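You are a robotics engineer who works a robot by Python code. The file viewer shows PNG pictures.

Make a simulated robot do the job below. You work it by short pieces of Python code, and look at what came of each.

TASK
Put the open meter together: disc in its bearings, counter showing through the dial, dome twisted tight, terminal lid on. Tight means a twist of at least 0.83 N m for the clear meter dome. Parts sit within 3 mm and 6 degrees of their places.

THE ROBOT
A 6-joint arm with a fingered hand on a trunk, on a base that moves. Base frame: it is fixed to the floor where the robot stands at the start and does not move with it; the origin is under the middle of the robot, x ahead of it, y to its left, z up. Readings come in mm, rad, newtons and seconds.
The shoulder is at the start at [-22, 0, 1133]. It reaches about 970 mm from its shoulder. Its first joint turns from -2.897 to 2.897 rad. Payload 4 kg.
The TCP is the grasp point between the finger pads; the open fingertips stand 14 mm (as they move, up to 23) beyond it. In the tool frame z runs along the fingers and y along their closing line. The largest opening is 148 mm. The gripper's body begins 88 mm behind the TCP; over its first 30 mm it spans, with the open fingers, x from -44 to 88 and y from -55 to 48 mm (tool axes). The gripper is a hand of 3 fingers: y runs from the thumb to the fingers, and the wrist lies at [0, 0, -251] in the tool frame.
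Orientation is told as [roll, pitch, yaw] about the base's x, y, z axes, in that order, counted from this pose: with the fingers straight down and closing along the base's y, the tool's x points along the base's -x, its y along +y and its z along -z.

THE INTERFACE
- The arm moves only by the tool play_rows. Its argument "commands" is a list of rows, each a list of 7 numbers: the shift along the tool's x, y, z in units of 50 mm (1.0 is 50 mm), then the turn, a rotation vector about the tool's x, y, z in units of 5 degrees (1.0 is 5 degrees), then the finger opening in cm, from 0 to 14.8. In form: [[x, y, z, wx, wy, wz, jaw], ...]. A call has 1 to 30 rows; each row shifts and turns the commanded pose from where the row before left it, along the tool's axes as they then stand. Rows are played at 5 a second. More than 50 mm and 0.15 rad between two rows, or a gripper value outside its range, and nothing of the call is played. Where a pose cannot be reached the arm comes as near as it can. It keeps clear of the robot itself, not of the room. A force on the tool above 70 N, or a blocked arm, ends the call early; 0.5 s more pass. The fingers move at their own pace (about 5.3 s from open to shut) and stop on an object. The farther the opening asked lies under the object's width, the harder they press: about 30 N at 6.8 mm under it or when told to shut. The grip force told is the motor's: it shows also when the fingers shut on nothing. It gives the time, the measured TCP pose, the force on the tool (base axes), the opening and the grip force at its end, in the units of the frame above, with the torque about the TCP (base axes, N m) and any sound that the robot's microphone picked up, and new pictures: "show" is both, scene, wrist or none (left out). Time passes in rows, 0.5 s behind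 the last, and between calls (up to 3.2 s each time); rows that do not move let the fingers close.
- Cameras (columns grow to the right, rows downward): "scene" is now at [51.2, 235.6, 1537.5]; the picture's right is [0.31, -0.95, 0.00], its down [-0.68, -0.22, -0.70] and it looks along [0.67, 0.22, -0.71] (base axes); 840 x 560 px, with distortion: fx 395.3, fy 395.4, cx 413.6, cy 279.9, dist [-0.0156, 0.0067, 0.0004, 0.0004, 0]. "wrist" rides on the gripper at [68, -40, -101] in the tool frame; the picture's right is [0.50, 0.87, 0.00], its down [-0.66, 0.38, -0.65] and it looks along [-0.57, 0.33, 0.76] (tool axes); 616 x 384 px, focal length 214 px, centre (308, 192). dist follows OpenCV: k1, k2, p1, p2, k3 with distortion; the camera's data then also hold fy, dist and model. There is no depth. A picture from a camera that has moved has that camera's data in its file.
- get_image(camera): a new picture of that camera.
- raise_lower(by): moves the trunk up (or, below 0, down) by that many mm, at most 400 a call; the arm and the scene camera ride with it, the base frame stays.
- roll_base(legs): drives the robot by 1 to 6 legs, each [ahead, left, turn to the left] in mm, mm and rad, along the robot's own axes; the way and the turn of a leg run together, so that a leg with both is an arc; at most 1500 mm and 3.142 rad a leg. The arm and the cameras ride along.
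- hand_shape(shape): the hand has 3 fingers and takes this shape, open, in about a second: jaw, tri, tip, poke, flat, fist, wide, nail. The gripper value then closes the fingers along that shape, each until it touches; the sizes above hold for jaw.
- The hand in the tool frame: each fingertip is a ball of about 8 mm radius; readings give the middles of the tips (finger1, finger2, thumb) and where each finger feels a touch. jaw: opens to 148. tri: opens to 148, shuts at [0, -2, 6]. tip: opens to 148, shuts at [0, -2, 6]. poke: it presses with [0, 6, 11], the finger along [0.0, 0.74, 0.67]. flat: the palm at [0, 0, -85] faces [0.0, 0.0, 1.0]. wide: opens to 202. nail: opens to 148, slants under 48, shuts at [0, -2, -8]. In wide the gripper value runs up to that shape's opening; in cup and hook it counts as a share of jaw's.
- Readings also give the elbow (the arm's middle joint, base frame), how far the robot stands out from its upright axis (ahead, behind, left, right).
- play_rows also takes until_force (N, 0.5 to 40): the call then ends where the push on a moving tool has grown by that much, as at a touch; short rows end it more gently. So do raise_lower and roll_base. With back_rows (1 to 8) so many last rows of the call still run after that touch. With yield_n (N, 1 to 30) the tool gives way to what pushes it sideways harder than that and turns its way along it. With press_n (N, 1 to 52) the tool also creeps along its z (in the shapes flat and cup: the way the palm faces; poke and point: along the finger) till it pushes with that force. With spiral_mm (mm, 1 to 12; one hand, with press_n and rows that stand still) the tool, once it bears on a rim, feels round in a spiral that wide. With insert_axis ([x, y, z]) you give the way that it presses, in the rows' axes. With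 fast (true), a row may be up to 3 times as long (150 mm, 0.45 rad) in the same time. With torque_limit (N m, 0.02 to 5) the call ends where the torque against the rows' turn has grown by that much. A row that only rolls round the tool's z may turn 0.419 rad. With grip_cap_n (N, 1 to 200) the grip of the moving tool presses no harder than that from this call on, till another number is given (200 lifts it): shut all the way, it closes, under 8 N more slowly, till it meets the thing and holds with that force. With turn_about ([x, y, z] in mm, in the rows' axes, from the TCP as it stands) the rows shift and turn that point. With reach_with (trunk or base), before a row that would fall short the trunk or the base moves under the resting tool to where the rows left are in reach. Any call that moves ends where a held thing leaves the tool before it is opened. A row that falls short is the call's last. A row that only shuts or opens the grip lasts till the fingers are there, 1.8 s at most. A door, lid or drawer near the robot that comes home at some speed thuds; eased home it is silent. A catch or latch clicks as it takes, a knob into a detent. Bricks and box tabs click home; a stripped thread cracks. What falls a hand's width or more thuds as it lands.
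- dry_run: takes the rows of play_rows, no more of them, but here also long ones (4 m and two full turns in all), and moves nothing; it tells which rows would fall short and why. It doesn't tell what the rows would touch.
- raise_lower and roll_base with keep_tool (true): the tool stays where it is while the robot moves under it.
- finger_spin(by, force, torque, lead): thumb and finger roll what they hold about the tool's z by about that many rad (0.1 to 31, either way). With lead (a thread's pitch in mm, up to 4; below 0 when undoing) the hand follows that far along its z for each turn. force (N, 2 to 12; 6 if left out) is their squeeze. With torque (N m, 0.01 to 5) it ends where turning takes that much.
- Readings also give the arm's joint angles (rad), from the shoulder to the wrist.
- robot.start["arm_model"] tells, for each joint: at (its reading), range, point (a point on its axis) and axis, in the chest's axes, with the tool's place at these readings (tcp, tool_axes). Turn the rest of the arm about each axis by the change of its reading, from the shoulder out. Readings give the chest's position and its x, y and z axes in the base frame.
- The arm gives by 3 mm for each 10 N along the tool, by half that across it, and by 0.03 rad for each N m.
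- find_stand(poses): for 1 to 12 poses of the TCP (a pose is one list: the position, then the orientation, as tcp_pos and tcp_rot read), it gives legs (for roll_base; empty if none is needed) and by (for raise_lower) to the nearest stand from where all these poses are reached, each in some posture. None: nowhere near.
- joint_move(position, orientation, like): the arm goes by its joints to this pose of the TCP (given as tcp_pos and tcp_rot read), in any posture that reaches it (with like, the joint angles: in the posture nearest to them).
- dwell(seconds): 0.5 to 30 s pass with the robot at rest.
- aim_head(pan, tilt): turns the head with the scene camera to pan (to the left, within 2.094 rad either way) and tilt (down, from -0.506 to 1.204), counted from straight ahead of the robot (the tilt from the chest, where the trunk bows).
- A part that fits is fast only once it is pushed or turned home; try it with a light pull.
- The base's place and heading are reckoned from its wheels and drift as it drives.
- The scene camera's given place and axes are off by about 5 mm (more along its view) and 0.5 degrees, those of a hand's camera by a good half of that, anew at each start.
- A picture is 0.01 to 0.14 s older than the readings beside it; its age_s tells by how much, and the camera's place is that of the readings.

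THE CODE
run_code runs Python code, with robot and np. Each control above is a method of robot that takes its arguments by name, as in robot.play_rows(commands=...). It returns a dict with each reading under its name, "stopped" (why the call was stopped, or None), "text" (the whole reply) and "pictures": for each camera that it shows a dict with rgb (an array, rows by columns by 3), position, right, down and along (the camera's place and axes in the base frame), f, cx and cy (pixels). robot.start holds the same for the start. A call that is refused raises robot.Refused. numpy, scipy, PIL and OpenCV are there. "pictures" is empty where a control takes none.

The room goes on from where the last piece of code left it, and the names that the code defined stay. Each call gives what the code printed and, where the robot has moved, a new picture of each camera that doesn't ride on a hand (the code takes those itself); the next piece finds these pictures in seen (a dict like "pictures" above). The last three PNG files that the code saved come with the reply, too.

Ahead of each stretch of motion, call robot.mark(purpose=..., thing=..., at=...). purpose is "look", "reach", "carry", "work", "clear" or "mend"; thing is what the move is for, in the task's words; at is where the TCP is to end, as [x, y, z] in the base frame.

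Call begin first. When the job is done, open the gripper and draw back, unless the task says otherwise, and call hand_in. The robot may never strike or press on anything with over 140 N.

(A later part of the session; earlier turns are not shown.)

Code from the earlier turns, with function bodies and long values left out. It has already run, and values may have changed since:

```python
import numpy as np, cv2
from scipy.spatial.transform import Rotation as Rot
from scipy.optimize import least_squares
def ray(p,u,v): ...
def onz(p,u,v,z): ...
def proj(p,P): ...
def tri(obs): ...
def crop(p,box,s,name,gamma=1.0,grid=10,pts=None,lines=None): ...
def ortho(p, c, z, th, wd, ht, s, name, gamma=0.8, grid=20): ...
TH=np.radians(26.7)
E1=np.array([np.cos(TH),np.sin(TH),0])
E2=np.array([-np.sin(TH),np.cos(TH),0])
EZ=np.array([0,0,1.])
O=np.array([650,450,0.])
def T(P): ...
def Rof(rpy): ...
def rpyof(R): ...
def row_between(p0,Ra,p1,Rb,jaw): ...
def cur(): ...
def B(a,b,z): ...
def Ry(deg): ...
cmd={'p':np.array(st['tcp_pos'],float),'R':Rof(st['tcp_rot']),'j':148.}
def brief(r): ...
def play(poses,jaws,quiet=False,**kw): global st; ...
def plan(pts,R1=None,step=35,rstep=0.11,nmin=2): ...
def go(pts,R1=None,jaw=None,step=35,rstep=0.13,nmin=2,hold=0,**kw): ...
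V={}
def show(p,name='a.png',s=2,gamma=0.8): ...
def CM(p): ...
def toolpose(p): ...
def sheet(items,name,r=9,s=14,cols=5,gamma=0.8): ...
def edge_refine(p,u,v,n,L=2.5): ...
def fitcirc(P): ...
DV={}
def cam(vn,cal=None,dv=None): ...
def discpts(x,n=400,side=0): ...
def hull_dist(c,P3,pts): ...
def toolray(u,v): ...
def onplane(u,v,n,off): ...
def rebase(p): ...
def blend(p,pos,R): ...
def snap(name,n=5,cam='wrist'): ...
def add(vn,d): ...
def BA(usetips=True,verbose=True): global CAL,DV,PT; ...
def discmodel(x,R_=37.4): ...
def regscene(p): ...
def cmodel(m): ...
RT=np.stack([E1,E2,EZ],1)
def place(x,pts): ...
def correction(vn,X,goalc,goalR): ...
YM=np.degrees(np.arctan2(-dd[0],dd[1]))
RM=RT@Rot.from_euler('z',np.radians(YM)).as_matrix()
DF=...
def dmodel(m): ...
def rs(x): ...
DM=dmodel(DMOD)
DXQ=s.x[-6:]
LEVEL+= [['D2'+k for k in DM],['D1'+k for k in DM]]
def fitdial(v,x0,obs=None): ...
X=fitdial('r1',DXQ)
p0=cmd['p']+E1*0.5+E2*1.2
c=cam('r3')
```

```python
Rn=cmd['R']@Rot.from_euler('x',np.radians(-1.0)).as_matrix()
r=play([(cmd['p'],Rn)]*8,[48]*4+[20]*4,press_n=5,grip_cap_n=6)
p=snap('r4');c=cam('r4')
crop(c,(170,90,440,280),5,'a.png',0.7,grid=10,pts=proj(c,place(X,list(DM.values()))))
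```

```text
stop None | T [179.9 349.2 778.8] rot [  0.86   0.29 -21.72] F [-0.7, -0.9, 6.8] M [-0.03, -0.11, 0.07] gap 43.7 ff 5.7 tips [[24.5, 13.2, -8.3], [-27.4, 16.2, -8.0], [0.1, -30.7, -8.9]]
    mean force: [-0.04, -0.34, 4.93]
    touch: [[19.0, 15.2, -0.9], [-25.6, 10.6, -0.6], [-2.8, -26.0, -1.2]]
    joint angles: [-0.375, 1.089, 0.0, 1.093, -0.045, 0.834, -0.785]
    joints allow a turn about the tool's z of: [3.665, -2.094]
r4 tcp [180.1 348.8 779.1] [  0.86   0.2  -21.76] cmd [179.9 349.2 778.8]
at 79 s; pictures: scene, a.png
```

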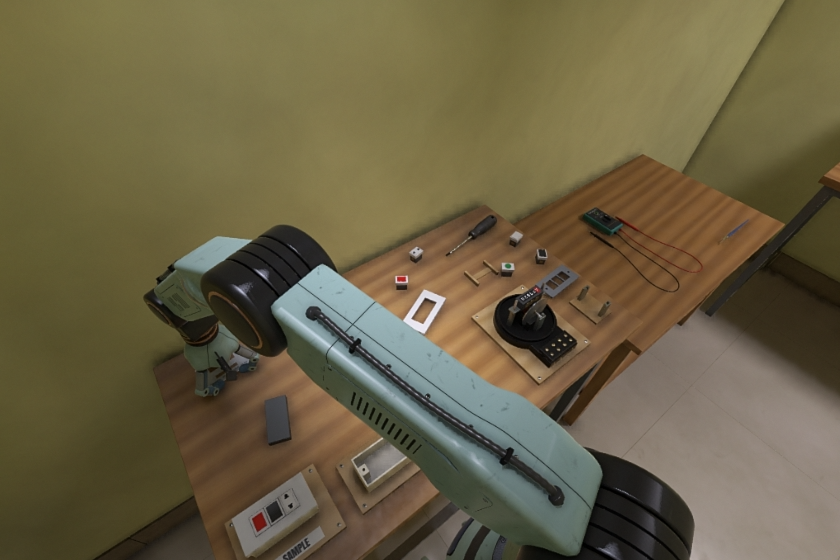

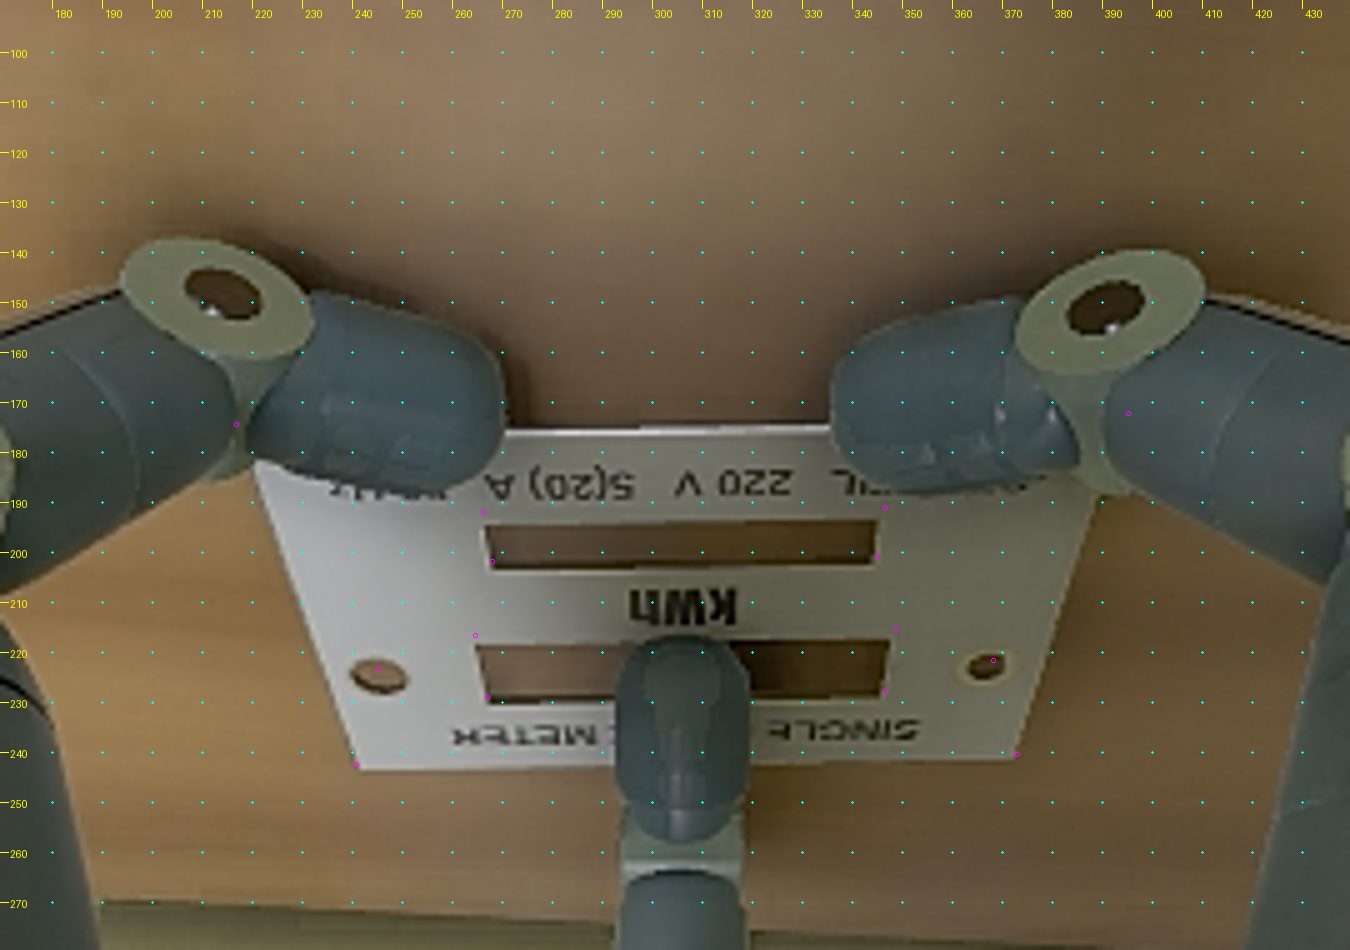

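```python
robot.mark(purpose='carry',thing='dial',at=B(-106,-248,888).tolist())
p0=cmd['p'].copy()
r=play([(p0+EZ*z,cmd['R']) for z in (2,5,10,16)],[20]*4)
p=snap('r5');c=cam('r5')
crop(c,(170,90,440,280),5,'a.png',0.7,grid=10,pts=proj(c,place(X,list(DM.values()))))
```

```text
stop None | T [179.7 348.3 794.3] rot [  0.8    0.29 -21.66] F [0.2, 0.3, 0.1] M [-0.02, 0.04, 0.0] gap 43.7 ff 5.6 tips [[23.9, 12.6, -9.4], [-27.4, 16.2, -8.0], [-0.5, -29.1, -7.4]]
    touch: [[16.5, 14.6, -2.4], [-21.8, 16.5, -0.9], [-5.9, -23.8, -0.8]]
    joint angles: [-0.374, 1.059, 0.0, 1.11, -0.042, 0.85, -0.791]
    joints allow a turn about the tool's z of: [3.665, -2.094]
r5 tcp [180.1 348.1 794.1] [  0.86   0.23 -21.71] cmd [179.9 349.2 794.8]
at 80 s; pictures: scene, a.png
```

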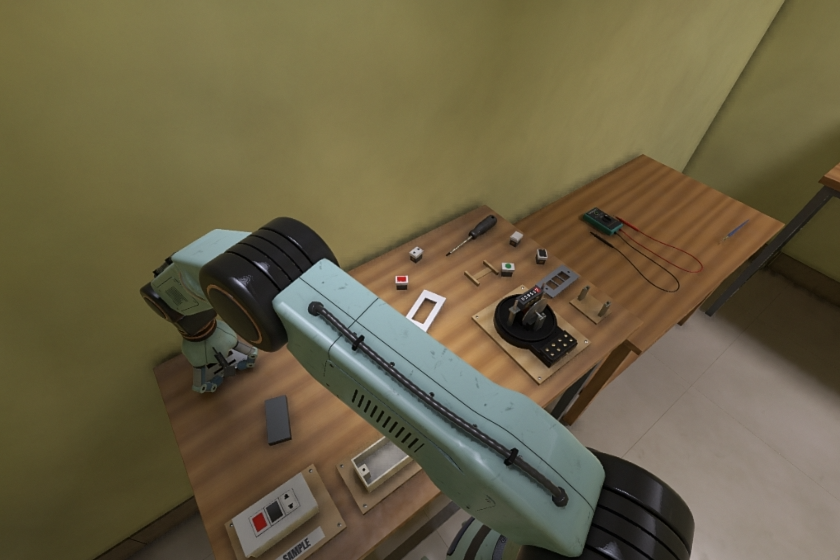

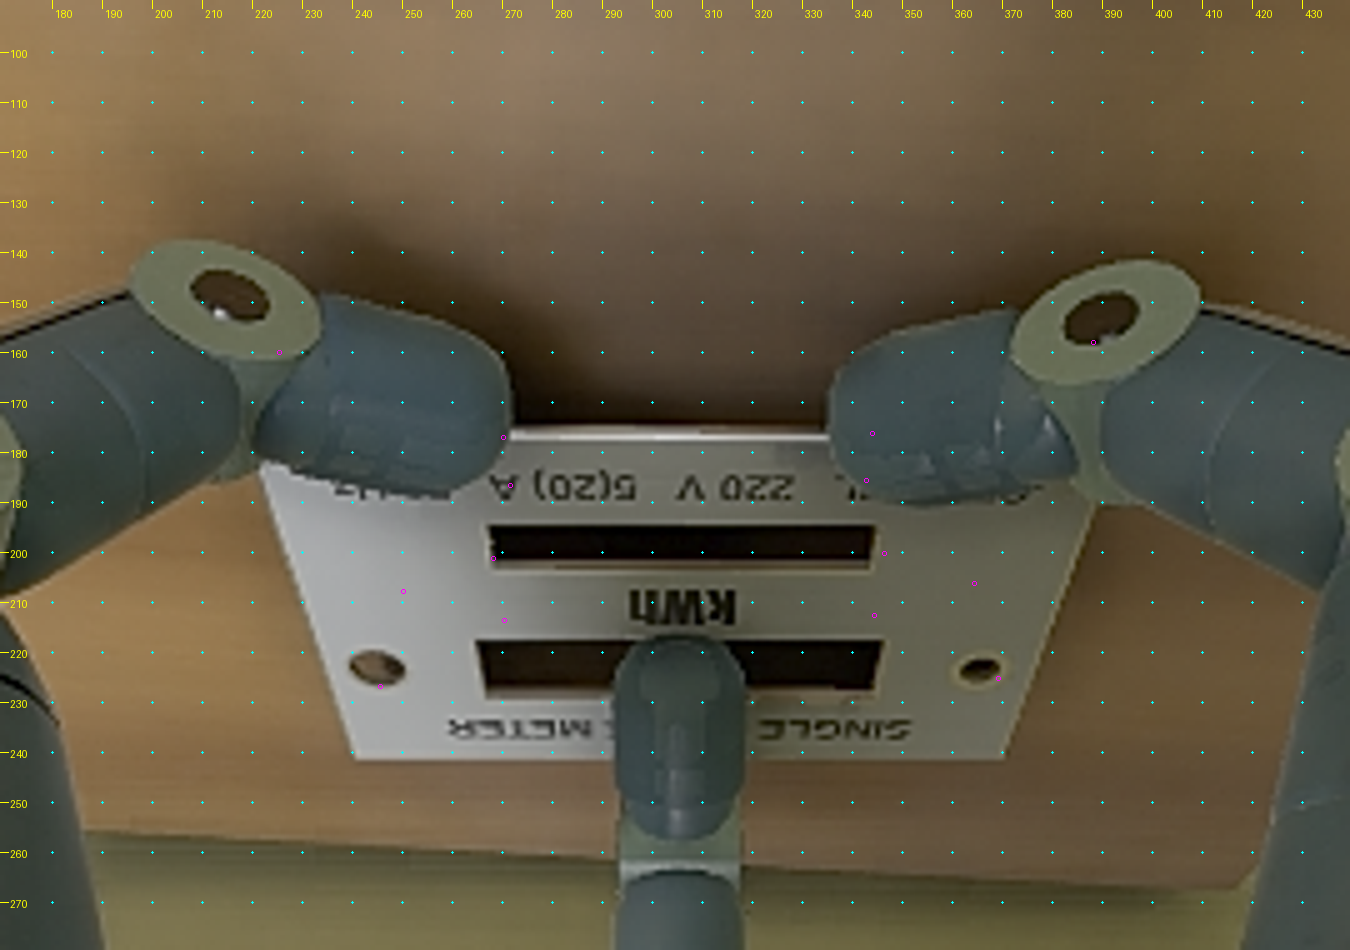

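```python
DF['r5']={'fl':(370.3,241.3),'fr':(240.5,241.3),'hL':(365.4,223.2),'hR':(245,223),'wnl':(346.5,217.4),'wfl':(344.4,229),'wfr':(266.7,229),'wnr':(264.6,217.3),'snl':(344.8,194.4),'sfl':(343.5,203.4),'sfr':(268,203.3),'snr':(266.6,194.2)}
X=fitdial('r5',np.r_[X[:2],796,X[3:]])
pinc=np.mean([PT[k] for k in('pinL','pinR','shL','shR')],0)
dt,dR=correction('r5',X,np.r_[pinc[:2],909],RM)
tg=cmd['p']+dt;print(T(tg),np.degrees(rpyof(dR@cmd['R'])-[0,0,TH]))
go([B(176,342,835),B(150,295,905),B(90,170,930),B(-50,-130,930),B(*(T(tg)+[8,20,14])),tg],dR@cmd['R'],step=28)
p=snap('r6');c=cam('r6');show(c)
crop(c,(215,120,395,260),8,'b.png',0.7,grid=10,pts=proj(c,[PT['pinL'],PT['pinR']]))
```

```text
r5 dial [214.95 353.26 794.42   0.55   1.36   8.  ] rms 0.16 sd [0.17 0.06 0.15 0.15 0.24 0.14]
 tips in dial frame [[-50.0, 22.5, 8.0], [-3.7, 0.2, 7.7], [-49.4, -25.8, 5.8]]
[-109.9 -247.4  908.6] [  0.95712074  -1.17280233 -28.39338977]
Traceback (most recent call last):
  File "code60", line 7, in <module>
    go([B(176,342,835),B(150,295,905),B(90,170,930),B(-50,-130,930),B(*(T(tg)+[8,20,14])),tg],dR@cmd['R'],step=28)
    ~~^^^^^^^^^^^^^^^^^^^^^^^^^^^^^^^^^^^^^^^^^^^^^^^^^^^^^^^^^^^^^^^^^^^^^^^^^^^^^^^^^^^^^^^^^^^^^^^^^^^^^^^^^^^^
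  File "code15", line 35, in go
    return play(ps,[cmd['j'] if jaw is None else jaw]*len(ps),**kw)
  File "code15", line 18, in play
    r=robot.play_rows(commands=rows,**kw); st=r; LOG.append({k:v for k,v in r.items() if k!='pictures'})
Refused: the rows must be a list of 1 to 30 entries
at 80 s; pictures: none, as the robot has not moved
```

```python
pts=[B(176,342,835),B(150,295,905),B(90,170,930),B(-50,-130,930),B(*(T(tg)+[8,20,14])),tg]
print(len(plan(pts,dR@cmd['R'],step=34)))
go(pts,dR@cmd['R'],step=34)
p=snap('r6');c=cam('r6');show(c)
crop(c,(215,120,395,260),8,'b.png',0.7,grid=10,pts=proj(c,[PT['pinL'],PT['pinR']]))
```

```text
29
stop None | T [-108.2 -247.7  905.3] rot [  0.74  -1.2  -27.96] F [-0.2, -0.4, -0.5] M [0.0, -0.02, -0.05] gap 43.1 ff 5.8 tips [[24.0, 14.0, -8.8], [-28.0, 16.6, -8.0], [-0.5, -29.1, -7.4]]
    touch: [[18.1, 15.6, -0.3], [-21.3, 16.8, 0.3], [-5.1, -23.8, -1.0]]
    joint angles: [0.871, 0.517, 0.0, 1.95, 0.211, 0.588, -2.121]
    joints allow a turn about the tool's z of: [5.061, -0.873]
r6 tcp [-108.7 -247.8  905. ] [  0.75  -1.26 -28.01] cmd [-109.9 -247.4  908.6]
at 86 s; pictures: scene, a.png, b.png
```

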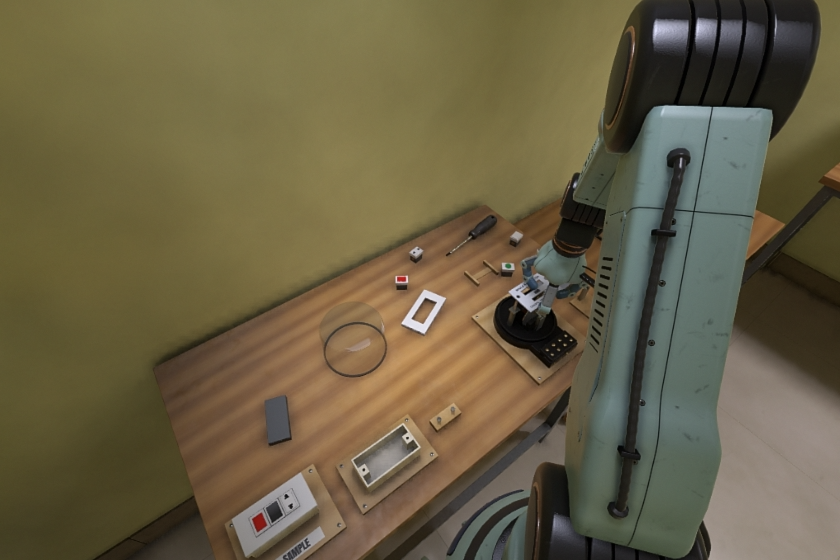

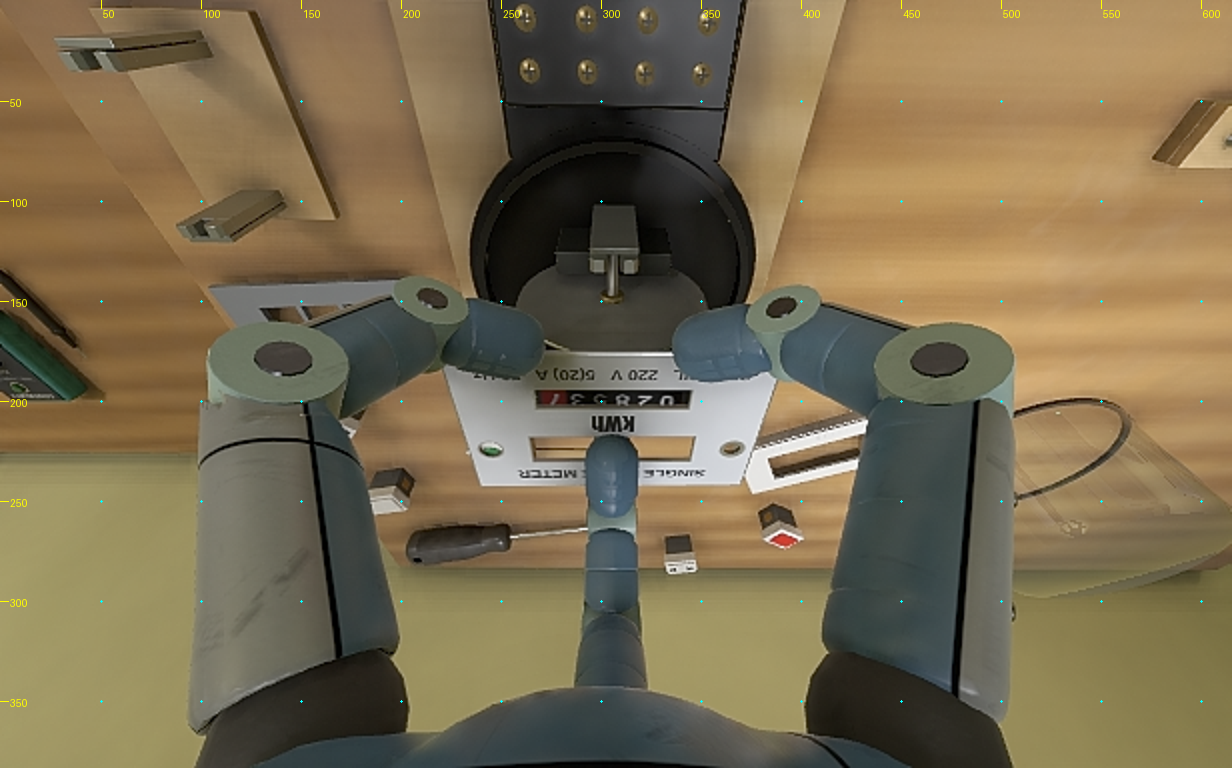

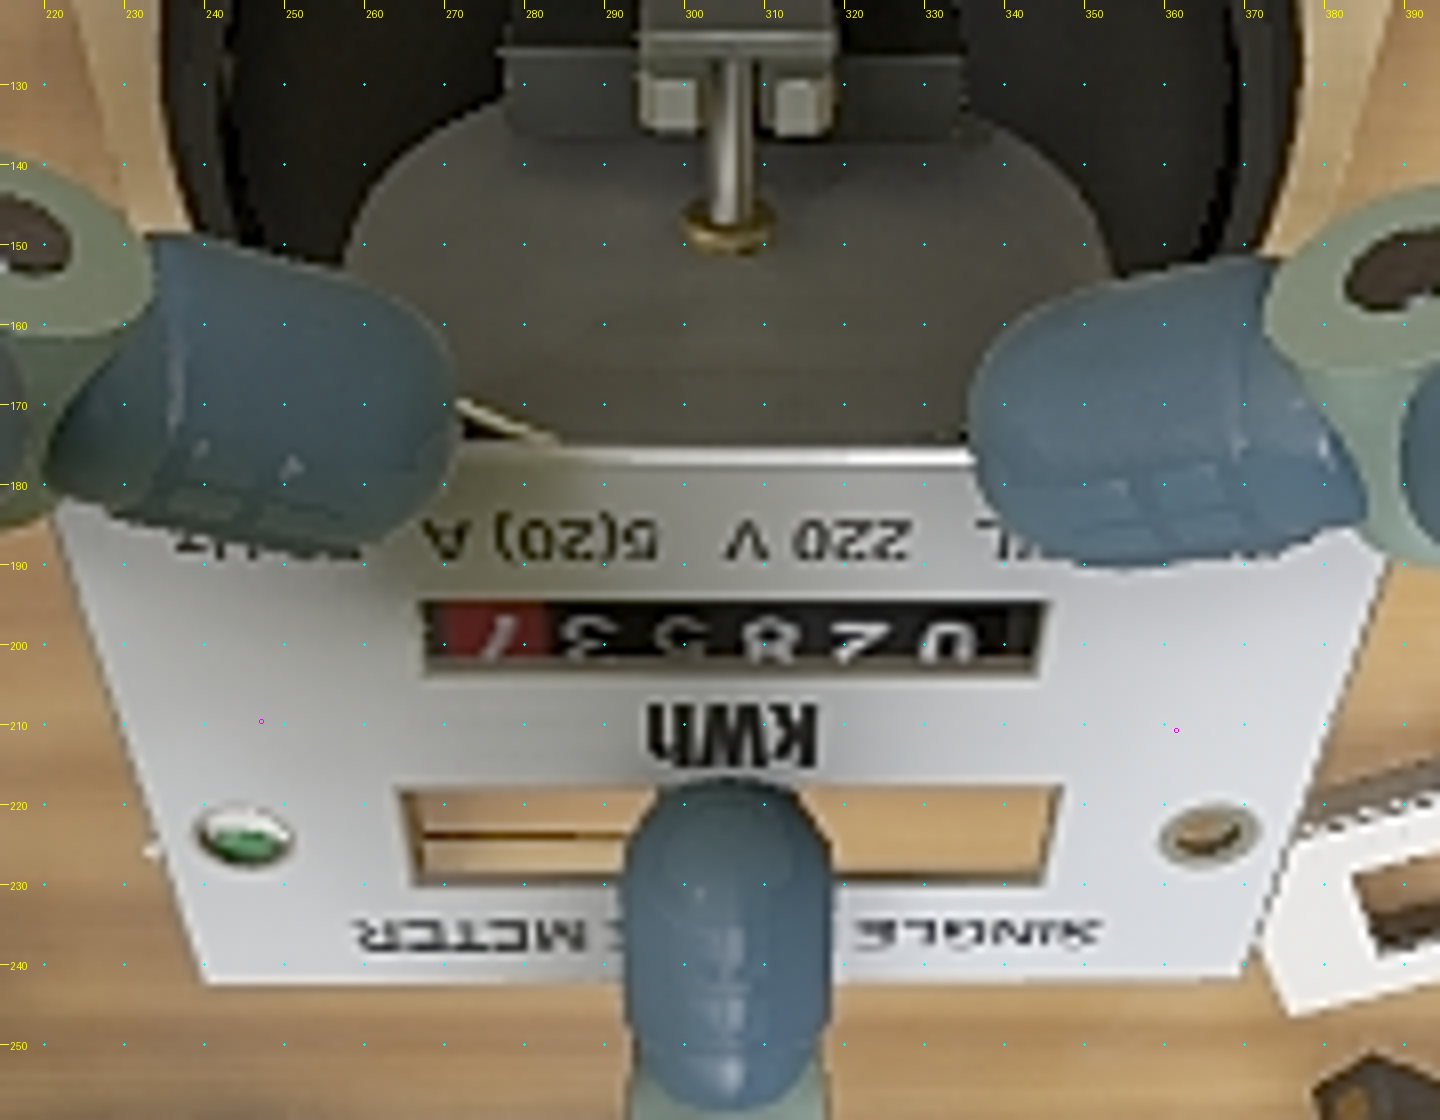

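```python
ks=['t1','t4','t5','t8','np_l','np_r','j_nl','j_nr','s_fl','s_nl','sp_l','sp_r','red','cB','sdh','ciB']
G={k:tuple(proj(c,PT[k])[0].round(1)) for k in ks}
sheet([(k,c,*G[k]) for k in ks],'a.png',r=9,s=16,cols=4,gamma=0.65)
```

```text
at 86 s; pictures: a.png
```

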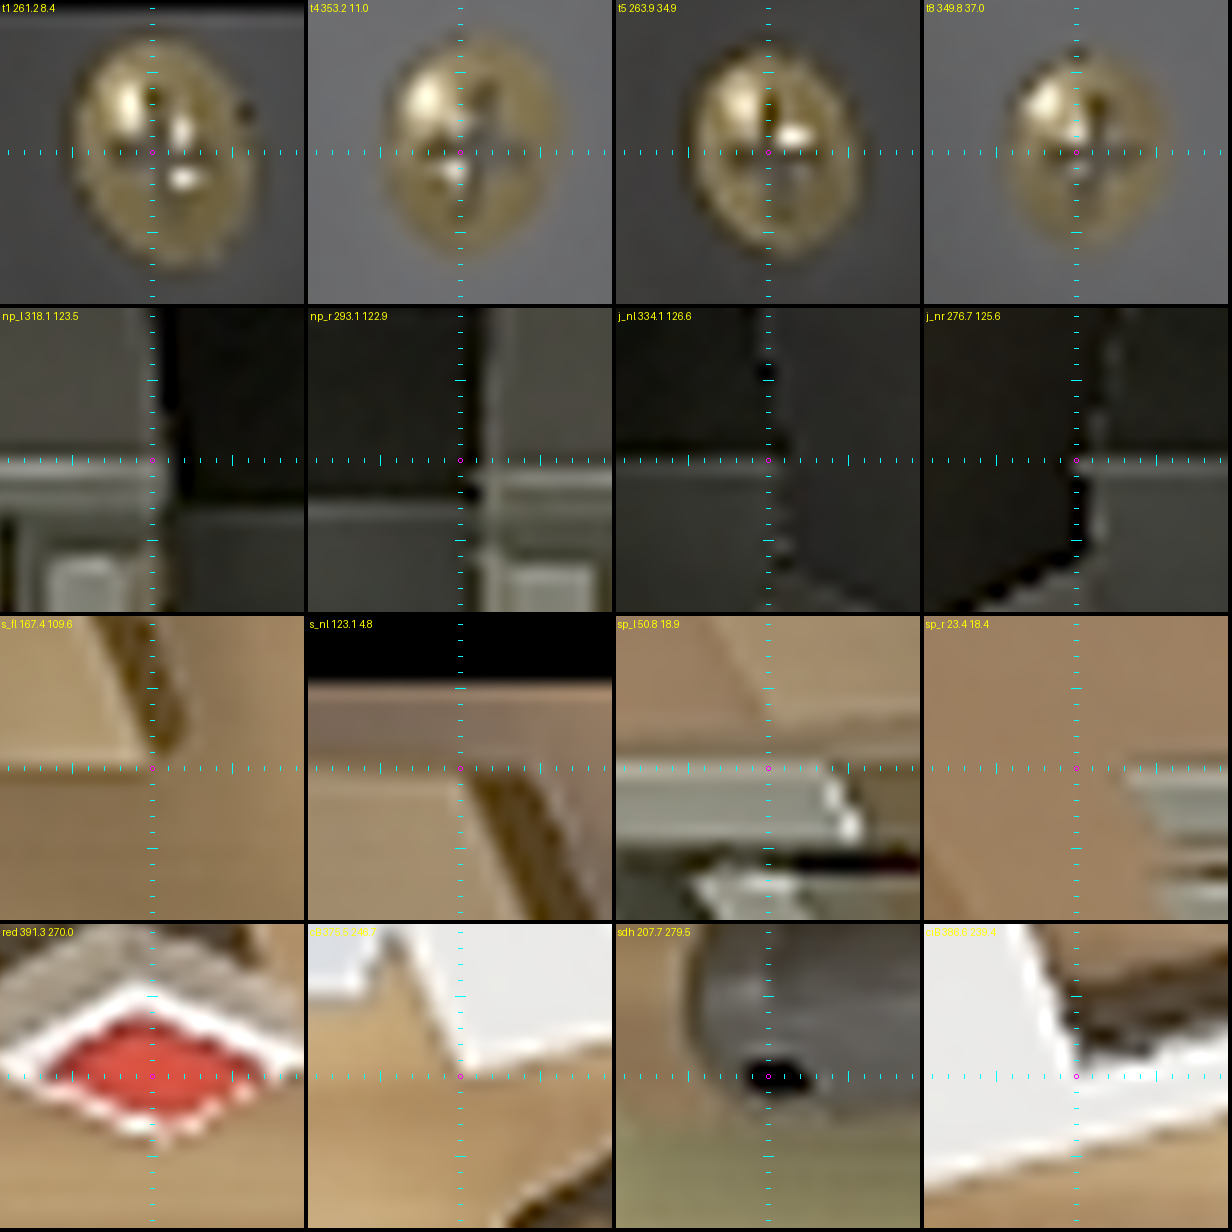

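```python
D_={'t1':(.8,.1),'t4':(.7,-.3),'t5':(.6,-.1),'t8':(.8,-.2),'np_l':(.9,-.1),'np_r':(1.1,.3),'j_nl':(.7,-.2),'j_nr':(.6,-.1),'s_fl':(-.2,-.1),'s_nl':(0,.5),'sp_l':(3.5,-.6),'sp_r':(2.7,-.2),'red':(.1,-.5),'cB':(-.1,.2),'sdh':(.6,0),'ciB':(0,-.3)}
add('r6',{k:(G[k][0]+d[0],G[k][1]+d[1]) for k,d in D_.items()})
add('c5',{'pinL':(332.6,102.9),'np_l':(253.8,90.9),'np_r':(245.2,112),'j_nl':(278.7,76.8),'j_fl':(288.9,83.3),'j_nr':(256.1,126.3),'k_nl':(297.7,88.7),'green':(356.5,218.9),'g1':(347.8,226.5),'g2':(369,222.1)})
add('c7',{'pinL':(333.6,115.1),'pinR':(266,217.2),'np_l':(244.8,98.7),'np_r':(236.2,121.7),'j_nl':(273.1,82.8),'j_fl':(284.5,89.8),'j_nr':(249,135.8),'k_nl':(294.3,95.5),'b_fr':(320.7,196.2),'bc_fr':(323,203.2),'ghole':(278.5,206.6)})
add('c8',{'pinL':(324.7,109),'pinR':(267.6,198.3),'np_l':(243.6,94),'np_r':(236,114.8),'j_nl':(267.3,78.3),'j_fl':(277.6,84.4),'j_nr':(246,126.8),'j_fr':(256.4,131.6),'k_nl':(286.6,89.8),'b_fr':(311.8,179.8),'bc_fr':(314.2,186.5),'green':(347,209.9),'g1':(338.6,217),'g2':(359,212.2),'gc':(293.6,192.2)})
BA(verbose=False);c=cam('r6')
for k in ('pinL','pinR','shL','shR'):print(k,T(PT[k]))
DF['r6']={'fl':(369.8,241.8),'fr':(239.9,242.6),'hL':(365.4,223.9),'hR':(245,223.9),'wnl':(347.4,217.6),'wfl':(344.6,230),'wfr':(266.2,230.2),'wnr':(263.9,217.9),'snl':(345.8,194.3),'sfl':(344,203.9),'sfr':(267.6,204),'snr':(266.4,194.4)}
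X=fitdial('r6',np.r_[-74,-248,906,0,0,1.3])
for q in place(X,[DM['hL'],DM['hR']]):print('hole',T(q))
print(T(c['tcp']),DV['r6'])
```

```text
cal [ 2.25 -0.15  1.57 -3.93  4.55 -1.48  8.27] sd [0.41 0.37 0.97 1.16 1.27 0.97 0.31] cost 122.4 448
  big ('j_nr', 'c4') [-0.01 -0.71]
  big ('gc', 'c8') [0.02 0.72]
  big ('k_fr', 'e5') [-0.9   0.13]
pinL [ -75.6 -205.   894.9]
pinR [ -73.7 -289.4  894.7]
shL [ -75.6 -205.1  859. ]
shR [ -73.8 -289.6  859.1]
r6 dial [ -74.   -246.79  907.39   -0.78   -0.45    1.26] rms 0.21 sd [0.17 0.05 0.15 0.15 0.24 0.14]
 tips in dial frame [[-48.8, 23.3, 6.8], [-2.2, 0.2, 6.5], [-48.5, -26.2, 4.7]]
hole [ -74.9 -204.5  906.8]
hole [ -73.1 -289.1  908. ]
[-108.6 -248.1  905.1] [ 0.24514984 -0.2058867   0.01590134  0.58465281  0.24550565  0.02926824]
at 86 s; pictures: none, as the robot has not moved
```

```python
pinc=np.mean([PT[k] for k in('pinL','pinR','shL','shR')],0)
dt,dR=correction('r6',X,np.r_[pinc[:2],898.2],RM);print(T(dt+O))
go([cmd['p']+dt*[1,1,.6],cmd['p']+dt],dR@cmd['R'],step=4,until_force=2.5)
p=snap('r7');c=cam('r7')
def track(v0,v1,pts,guess=None,win=15):
    a=np.clip(V[v0]['rgb'].mean(2),0,255);b_=np.clip(V[v1]['rgb'].mean(2),0,255)
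    a=(255*(a/255)**.7).astype(np.uint8);b_=(255*(b_/255)**.7).astype(np.uint8)
    p0=np.array(pts,np.float32).reshape(-1,1,2);g=p0.copy() if guess is None else np.array(guess,np.float32).reshape(-1,1,2)
    q,stt,err=cv2.calcOpticalFlowPyrLK(a,b_,p0,g,winSize=(win,win),maxLevel=0,flags=cv2.OPTFLOW_USE_INITIAL_FLOW,criteria=(3,50,0.005))
    return q.reshape(-1,2).astype(float),err.ravel()
def locate(v0,v1,ks,win=13):
    c0=cam(v0);DV.pop(v1,None);c1=cam(v1);P_=np.array([PT[k] for k in ks])
    q,err=track(v0,v1,proj(c0,P_),proj(c1,P_),win)
    f=lambda x:np.r_[((proj(cam(v1,dv=x),P_)-q)/0.3).ravel(),x/np.array([.8,.8,.8,1.5,1.5,1.5])]
    s=least_squares(f,np.zeros(6),loss='soft_l1');DV[v1]=s.x
    print(v1,'dv',s.x.round(2),'res',(np.abs(s.fun[:-6]).reshape(-1,2).max(1)*.3).round(1),'tcp',T(cam(v1)['tcp']))
KS=['t5','t8','t1','t4','np_l','np_r','j_nl','j_nr','s_fl','sp_l','red','cB']
locate('r6','r7',KS);c=cam('r7')
q,err=track('r6','r7',[DF['r6'][k] for k in('fl','fr')]+[(306,211),(285,186),(318,186),(270,236),(338,236)],win=11);print((q-np.array([DF['r6'][k] for k in('fl','fr')]+[(306,211),(285,186),(318,186),(270,236),(338,236)])).round(2).tolist())
X=fitdial('r7',X,DF['r6'])
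for q in place(X,[DM['hL'],DM['hR']]):print('hole',T(q))
crop(c,(215,150,395,260),8,'b.png',0.8,grid=10,pts=proj(c,[PT['pinL'],PT['pinR']]))
```

```text
[-0.7 -0.5 -8.9]
stop None | T [-109.3 -248.9  898.2] rot [  1.26  -0.74 -27.9 ] F [-0.1, 0.6, -0.7] M [-0.05, 0.01, 0.03] gap 43.1 ff 6.0 tips [[24.0, 14.0, -8.8], [-28.0, 16.6, -8.0], [-0.5, -29.1, -7.4]]
    touch: [[18.7, 16.0, -1.2], [-21.9, 17.3, 0.0], [-4.6, -23.8, -0.6]]
    joint angles: [0.873, 0.538, 0.0, 1.943, 0.222, 0.588, -2.133]
    joints allow a turn about the tool's z of: [5.061, -0.873]
r7 tcp [-109.2 -248.   897.6] [  1.28  -0.8  -27.93] cmd [-110.6 -247.9  899.6]
r7 dv [-0.22  0.04  0.34 -0.82 -0.11 -1.85] res [0.1 0.1 0.2 0.  0.4 0.1 0.2 0.1 0.1 0.2 0.1 0.1] tcp [-109.4 -247.8  897.9]
[[-1.03, 0.63], [0.04, -0.03], [-0.01, 0.01], [-0.0, -0.0], [-0.0, -0.01], [-0.0, 0.02], [0.0, 0.0]]
r7 dial [ -74.85 -246.58  900.14   -0.18   -0.28    1.23] rms 0.21 sd [0.17 0.05 0.15 0.15 0.24 0.14]
 tips in dial frame [[-48.8, 23.3, 6.8], [-2.2, 0.2, 6.5], [-48.5, -26.2, 4.7]]
hole [ -75.8 -204.3  900. ]
hole [ -73.9 -288.9  900.3]
at 87 s; pictures: scene, b.png
```

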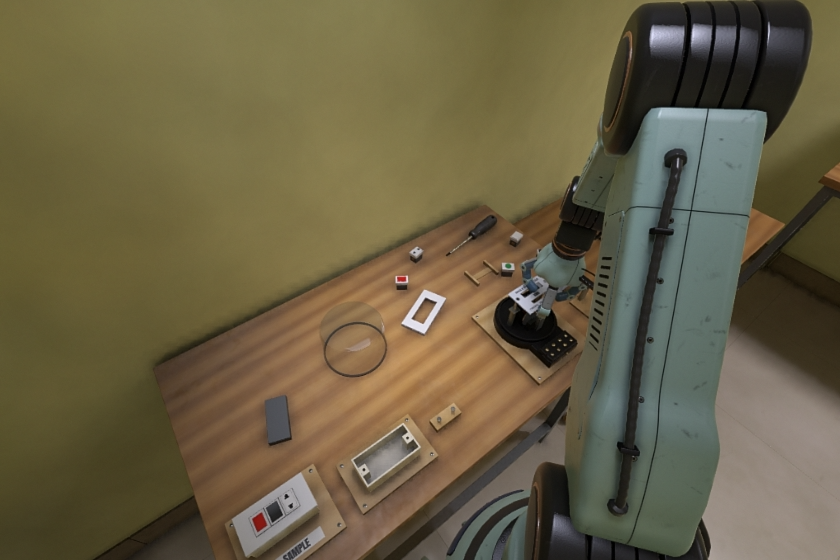

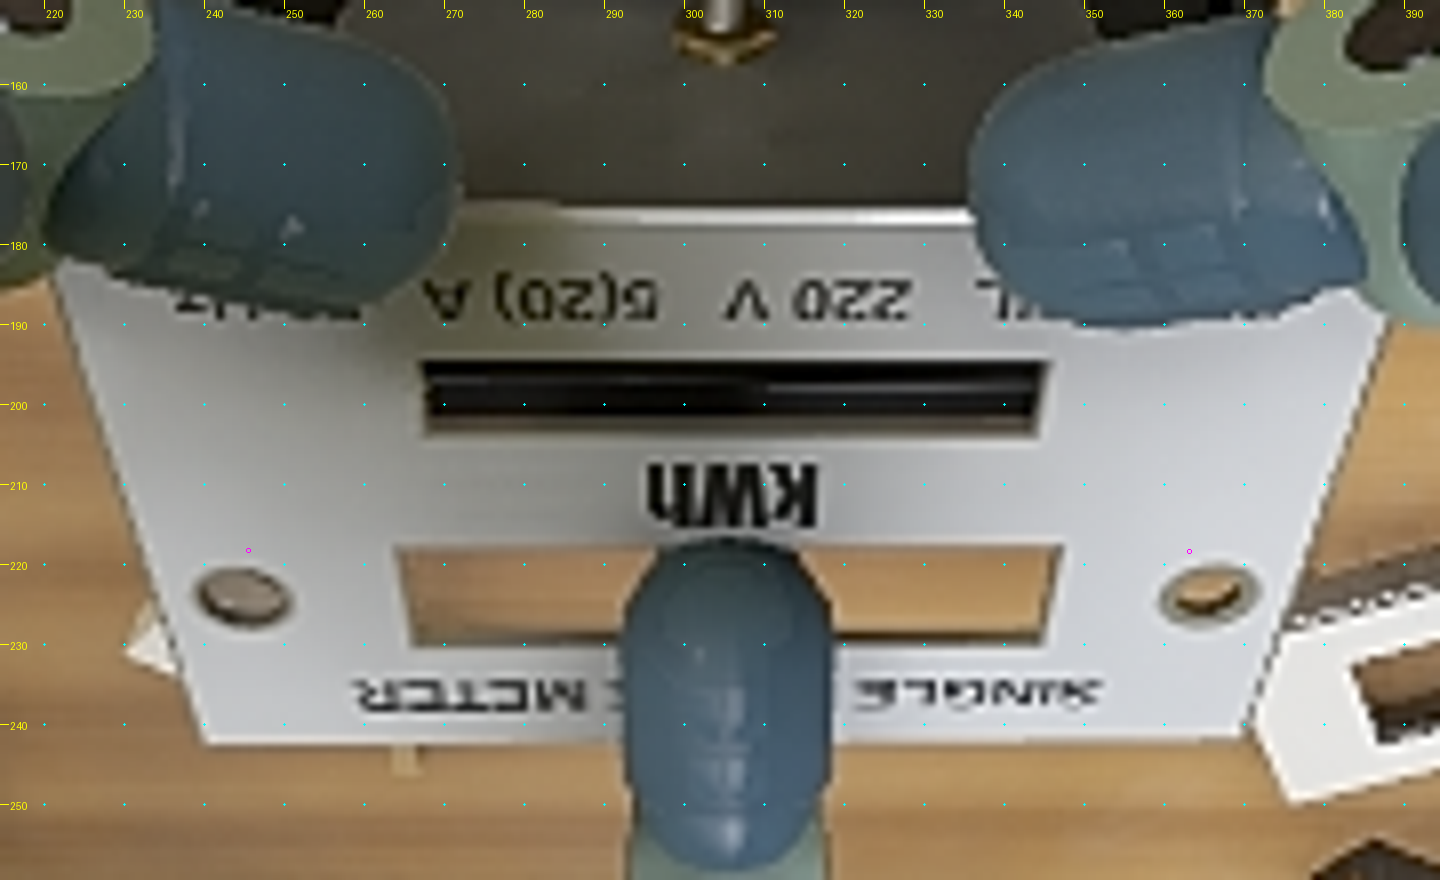

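```python
p0=cmd['p']+0.2*E1-0.65*E2
r=play([(p0-EZ*z,cmd['R']) for z in (1,2,3,3.8,4.6,5.4)],[20]*6,until_force=1.5)
p=snap('r8');locate('r6','r8',KS);c=cam('r8')
TP=[(239.9,242.6),(306,211),(285,186),(318,186),(270,236),(338,236)]
q,err=track('r6','r8',TP,win=11);print((q-np.array(TP)).round(2).tolist())
X=fitdial('r8',X,DF['r6'])
for q in place(X,[DM['hL'],DM['hR']]):print('hole',T(q))
crop(c,(215,150,395,260),8,'b.png',0.8,grid=10,pts=proj(c,[PT['pinL'],PT['pinR']]))
```

```text
stop None | T [-108.6 -248.8  892.7] rot [  1.26  -0.74 -27.9 ] F [-0.1, 0.0, 0.6] M [0.03, -0.05, 0.0] gap 43.1 ff 6.1 tips [[24.0, 14.0, -8.8], [-28.0, 16.6, -8.0], [-0.5, -29.1, -7.4]]
    touch: [[17.9, 16.4, -0.7], [-21.8, 15.8, 0.4], [-4.7, -24.0, -1.4]]
    joint angles: [0.871, 0.548, 0.0, 1.941, 0.225, 0.579, -2.135]
    joints allow a turn about the tool's z of: [5.061, -0.873]
r8 tcp [-108.9 -248.6  892.9] [  1.3   -0.79 -27.98] cmd [-110.4 -248.5  894.2]
r8 dv [ 0.25  0.2   0.44 -0.65  0.07 -1.2 ] res [0.2 0.1 0.3 0.1 0.4 0.2 0.4 0.1 0.1 0.3 0.1 0.2] tcp [-108.6 -248.6  893.3]
[[0.08, 0.54], [0.02, 0.05], [-0.04, -0.02], [-0.04, -0.05], [-0.11, -0.09], [0.13, 0.18]]
r8 dial [ -74.02 -247.33  895.53   -0.14   -0.27    1.22] rms 0.21 sd [0.17 0.05 0.15 0.15 0.24 0.14]
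 tips in dial frame [[-48.8, 23.3, 6.8], [-2.2, 0.2, 6.5], [-48.5, -26.2, 4.7]]
hole [ -74.9 -205.1  895.4]
hole [ -73.1 -289.6  895.6]
at 89 s; pictures: scene, b.png
```

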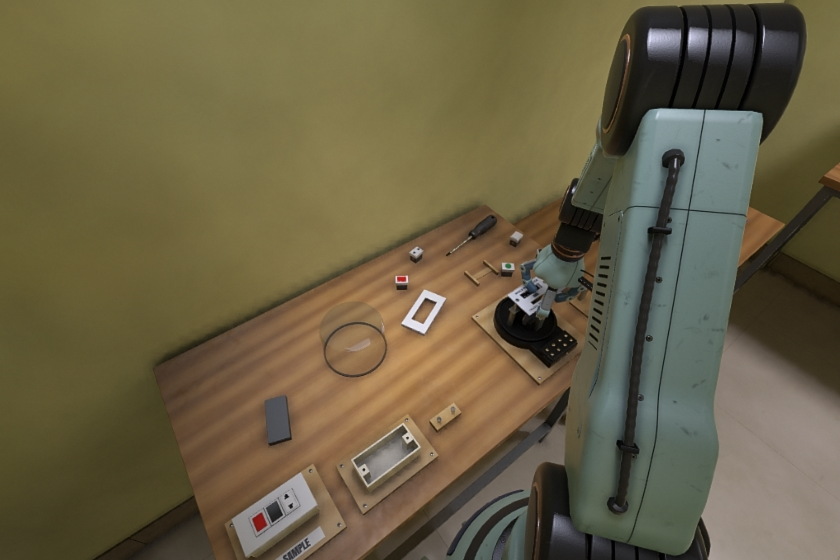

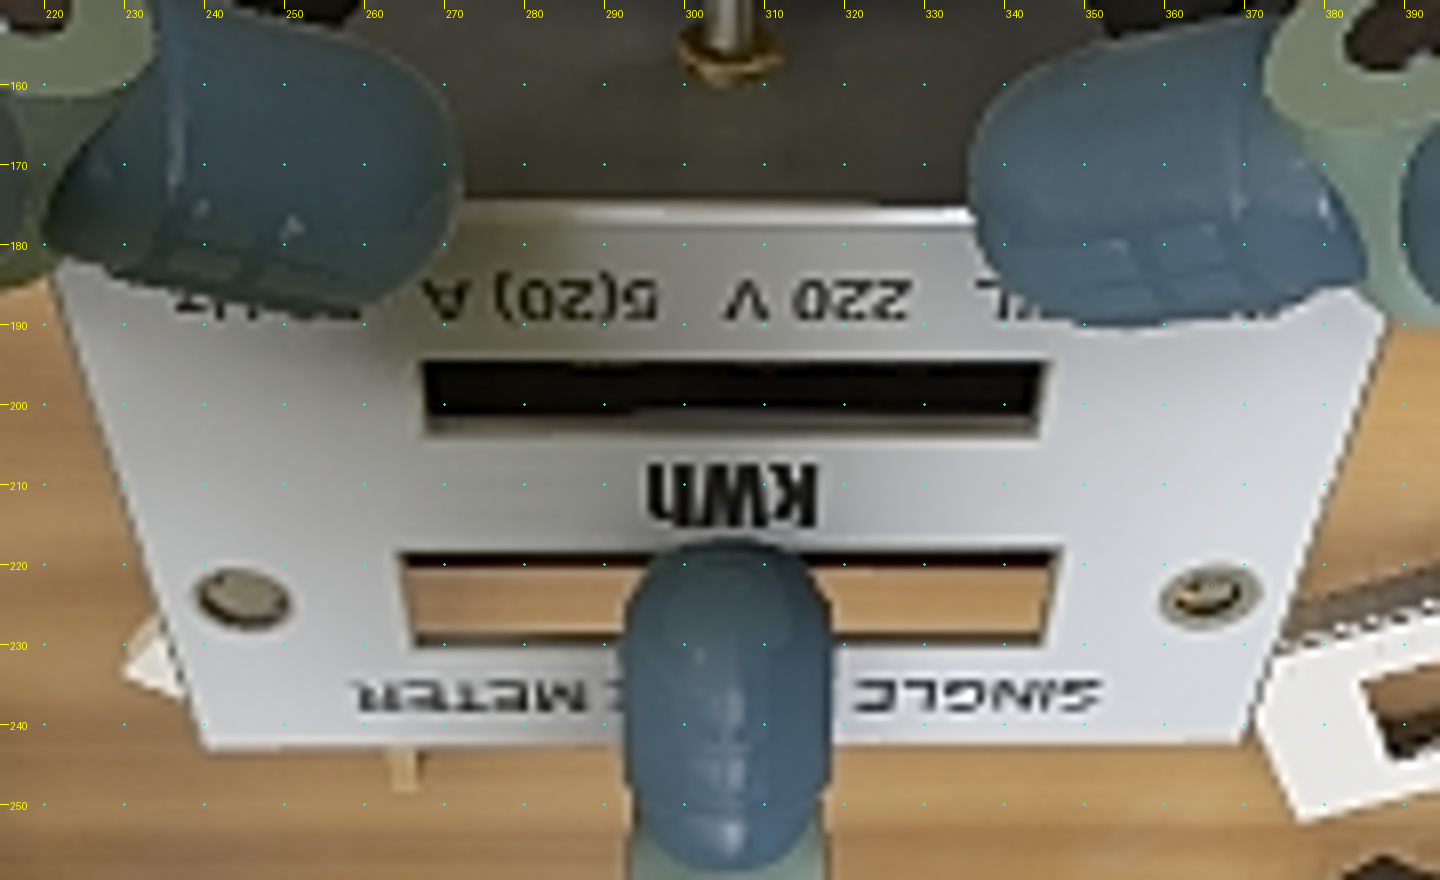

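```python
p0=cmd['p']-0.7*E1
r=play([(p0-EZ*z,cmd['R']) for z in (0.2,1,2,3.2,4.8,6.5,8,9.2)],[20]*8,until_force=2)
p=snap('r9');locate('r6','r9',KS);c=cam('r9')
q,err=track('r6','r9',TP,win=11);print((q-np.array(TP)).round(2).tolist())
X=fitdial('r9',X,DF['r6'])
crop(c,(215,150,395,260),8,'b.png',0.8,grid=10,pts=proj(c,[PT['pinL'],PT['pinR']]))
```

```text
stop stopped in row 8: the force on the tool changed by as much as was asked; the commanded pose now lies on the row's line, as far along as the tool got | T [-108.7 -248.   882.9] rot [  1.32  -0.29 -28.13] F [0.6, -0.2, 0.5] M [0.03, 0.01, 0.0] gap 43.3 ff 5.8 tips [[24.0, 14.0, -8.8], [-28.0, 16.6, -8.0], [-0.5, -29.1, -7.4]]
    touch: [[17.6, 16.6, -1.2], [-22.6, 16.3, -1.3], [-4.3, -23.6, -1.0]]
    joint angles: [0.869, 0.571, 0.0, 1.934, 0.223, 0.571, -2.133]
    joints allow a turn about the tool's z of: [5.061, -0.873]
    stopped in row 8: the force on the tool changed by as much as was asked; the commanded pose now lies on the row's line, as far along as the tool got
r9 tcp [-108.8 -247.9  882.9] [  1.36  -0.34 -28.14] cmd [-108.7 -248.   882.9]
r9 dv [ 0.24 -0.51  0.86 -1.01 -0.13  0.65] res [0.3 0.2 0.2 0.2 0.5 0.5 0.3 0.2 0.2 0.3 0.2 0.3] tcp [-108.8 -248.5  883.7]
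[[-0.06, 0.76], [0.13, 0.27], [0.21, 0.12], [0.25, 0.07], [-0.01, 0.83], [0.07, 0.68]]
r9 dial [ -74.23 -247.28  885.74    0.11    0.09    1.17] rms 0.21 sd [0.17 0.05 0.15 0.15 0.24 0.14]
 tips in dial frame [[-48.8, 23.3, 6.8], [-2.2, 0.2, 6.5], [-48.5, -26.2, 4.7]]
at 91 s; pictures: scene, b.png
```

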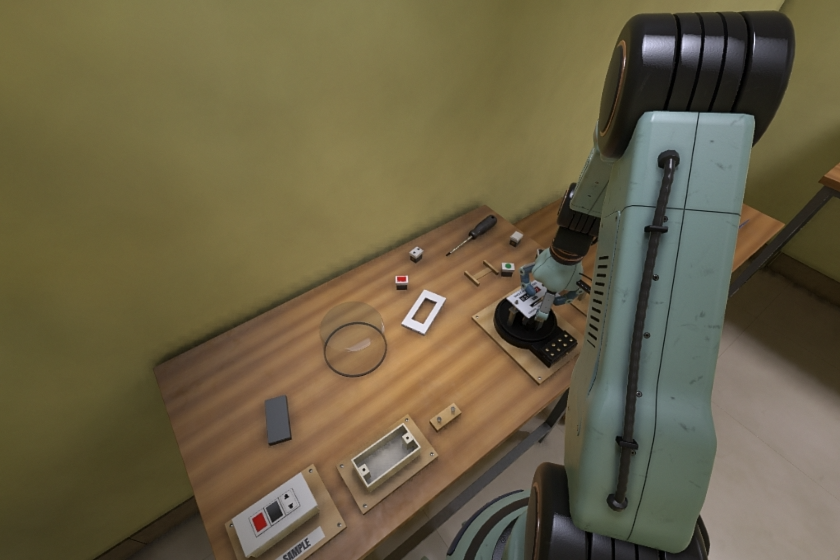

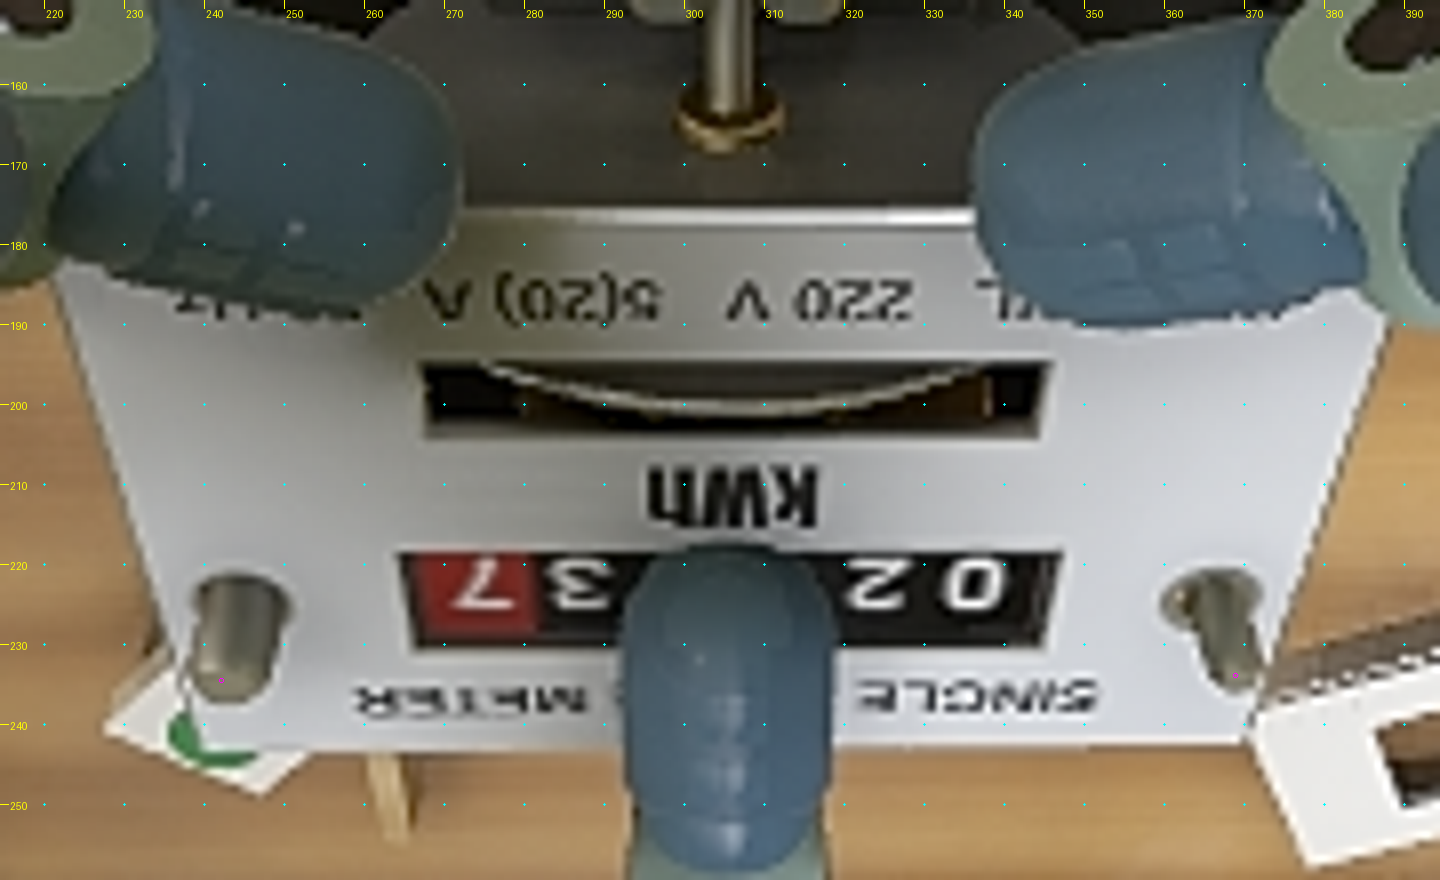

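```python
robot.mark(purpose='clear',thing='dial',at=B(-100,-240,930).tolist())
p0=cmd['p'].copy()
r=play([(p0+E1*0.6+EZ*1.5,cmd['R']),(p0+E1*0.8+EZ*4,cmd['R'])],[50,54])
p=snap('r10');crop(cam('r10'),(215,140,395,260),7,'a.png',0.8,grid=10)
go([p0+E1*0.8+EZ*14,B(-100,-243,932)],Ry(-30),step=16)
p=snap('r11');locate('r6','r11',['t5','t8','np_l','np_r','j_nl','j_nr','s_fl','red','cB']);c=cam('r11')
Xs=np.r_[T(pinc)[:2],884.8,0,0,YM]
crop(c,(215,80,395,215),8,'b.png',0.8,grid=10,pts=proj(c,place(Xs,list(DM.values()))))
```

```text
stop None | T [-108.5 -247.9  889.3] rot [  1.32  -0.29 -28.13] F [-0.4, 1.1, 2.7] M [0.06, -0.05, -0.02] gap 51.2 ff 0.0 tips [[29.0, 16.6, -5.6], [-29.7, 16.7, -4.3], [0.5, -34.4, -7.3]]
    touch: [-, [-29.4, 11.9, 3.8], -]
    joint angles: [0.869, 0.564, 0.0, 1.93, 0.222, 0.579, -2.131]
    joints allow a turn about the tool's z of: [5.061, -0.873]
r10 tcp [-108.5 -248.6  888.8] [  1.35  -0.37 -28.12] cmd [-107.9 -248.   886.9]
stop None | T [-100.6 -242.5  932.5] rot [ -0.17  -0.29 -30.25] F [0.5, 0.4, 0.1] M [-0.02, 0.0, 0.0] gap 52.1 ff 0.2 tips [[30.5, 18.3, -4.7], [-30.1, 17.8, -4.3], [0.9, -34.3, -6.3]]
    joint angles: [0.845, 0.464, 0.0, 1.93, 0.152, 0.661, -2.002]
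    joints allow a turn about the tool's z of: [4.887, -0.873]
r11 tcp [-100.8 -242.7  932.7] [ -0.19  -0.35 -30.23] cmd [-100. -243.  932.]
r11 dv [-0.17  0.43  0.42  0.46  0.17  2.09] res [0.1 0.1 0.2 0.5 0.2 0.  0.1 0.  0.1] tcp [-100.8 -242.3  933.1]
at 93 s; pictures: scene, a.png, b.png
```

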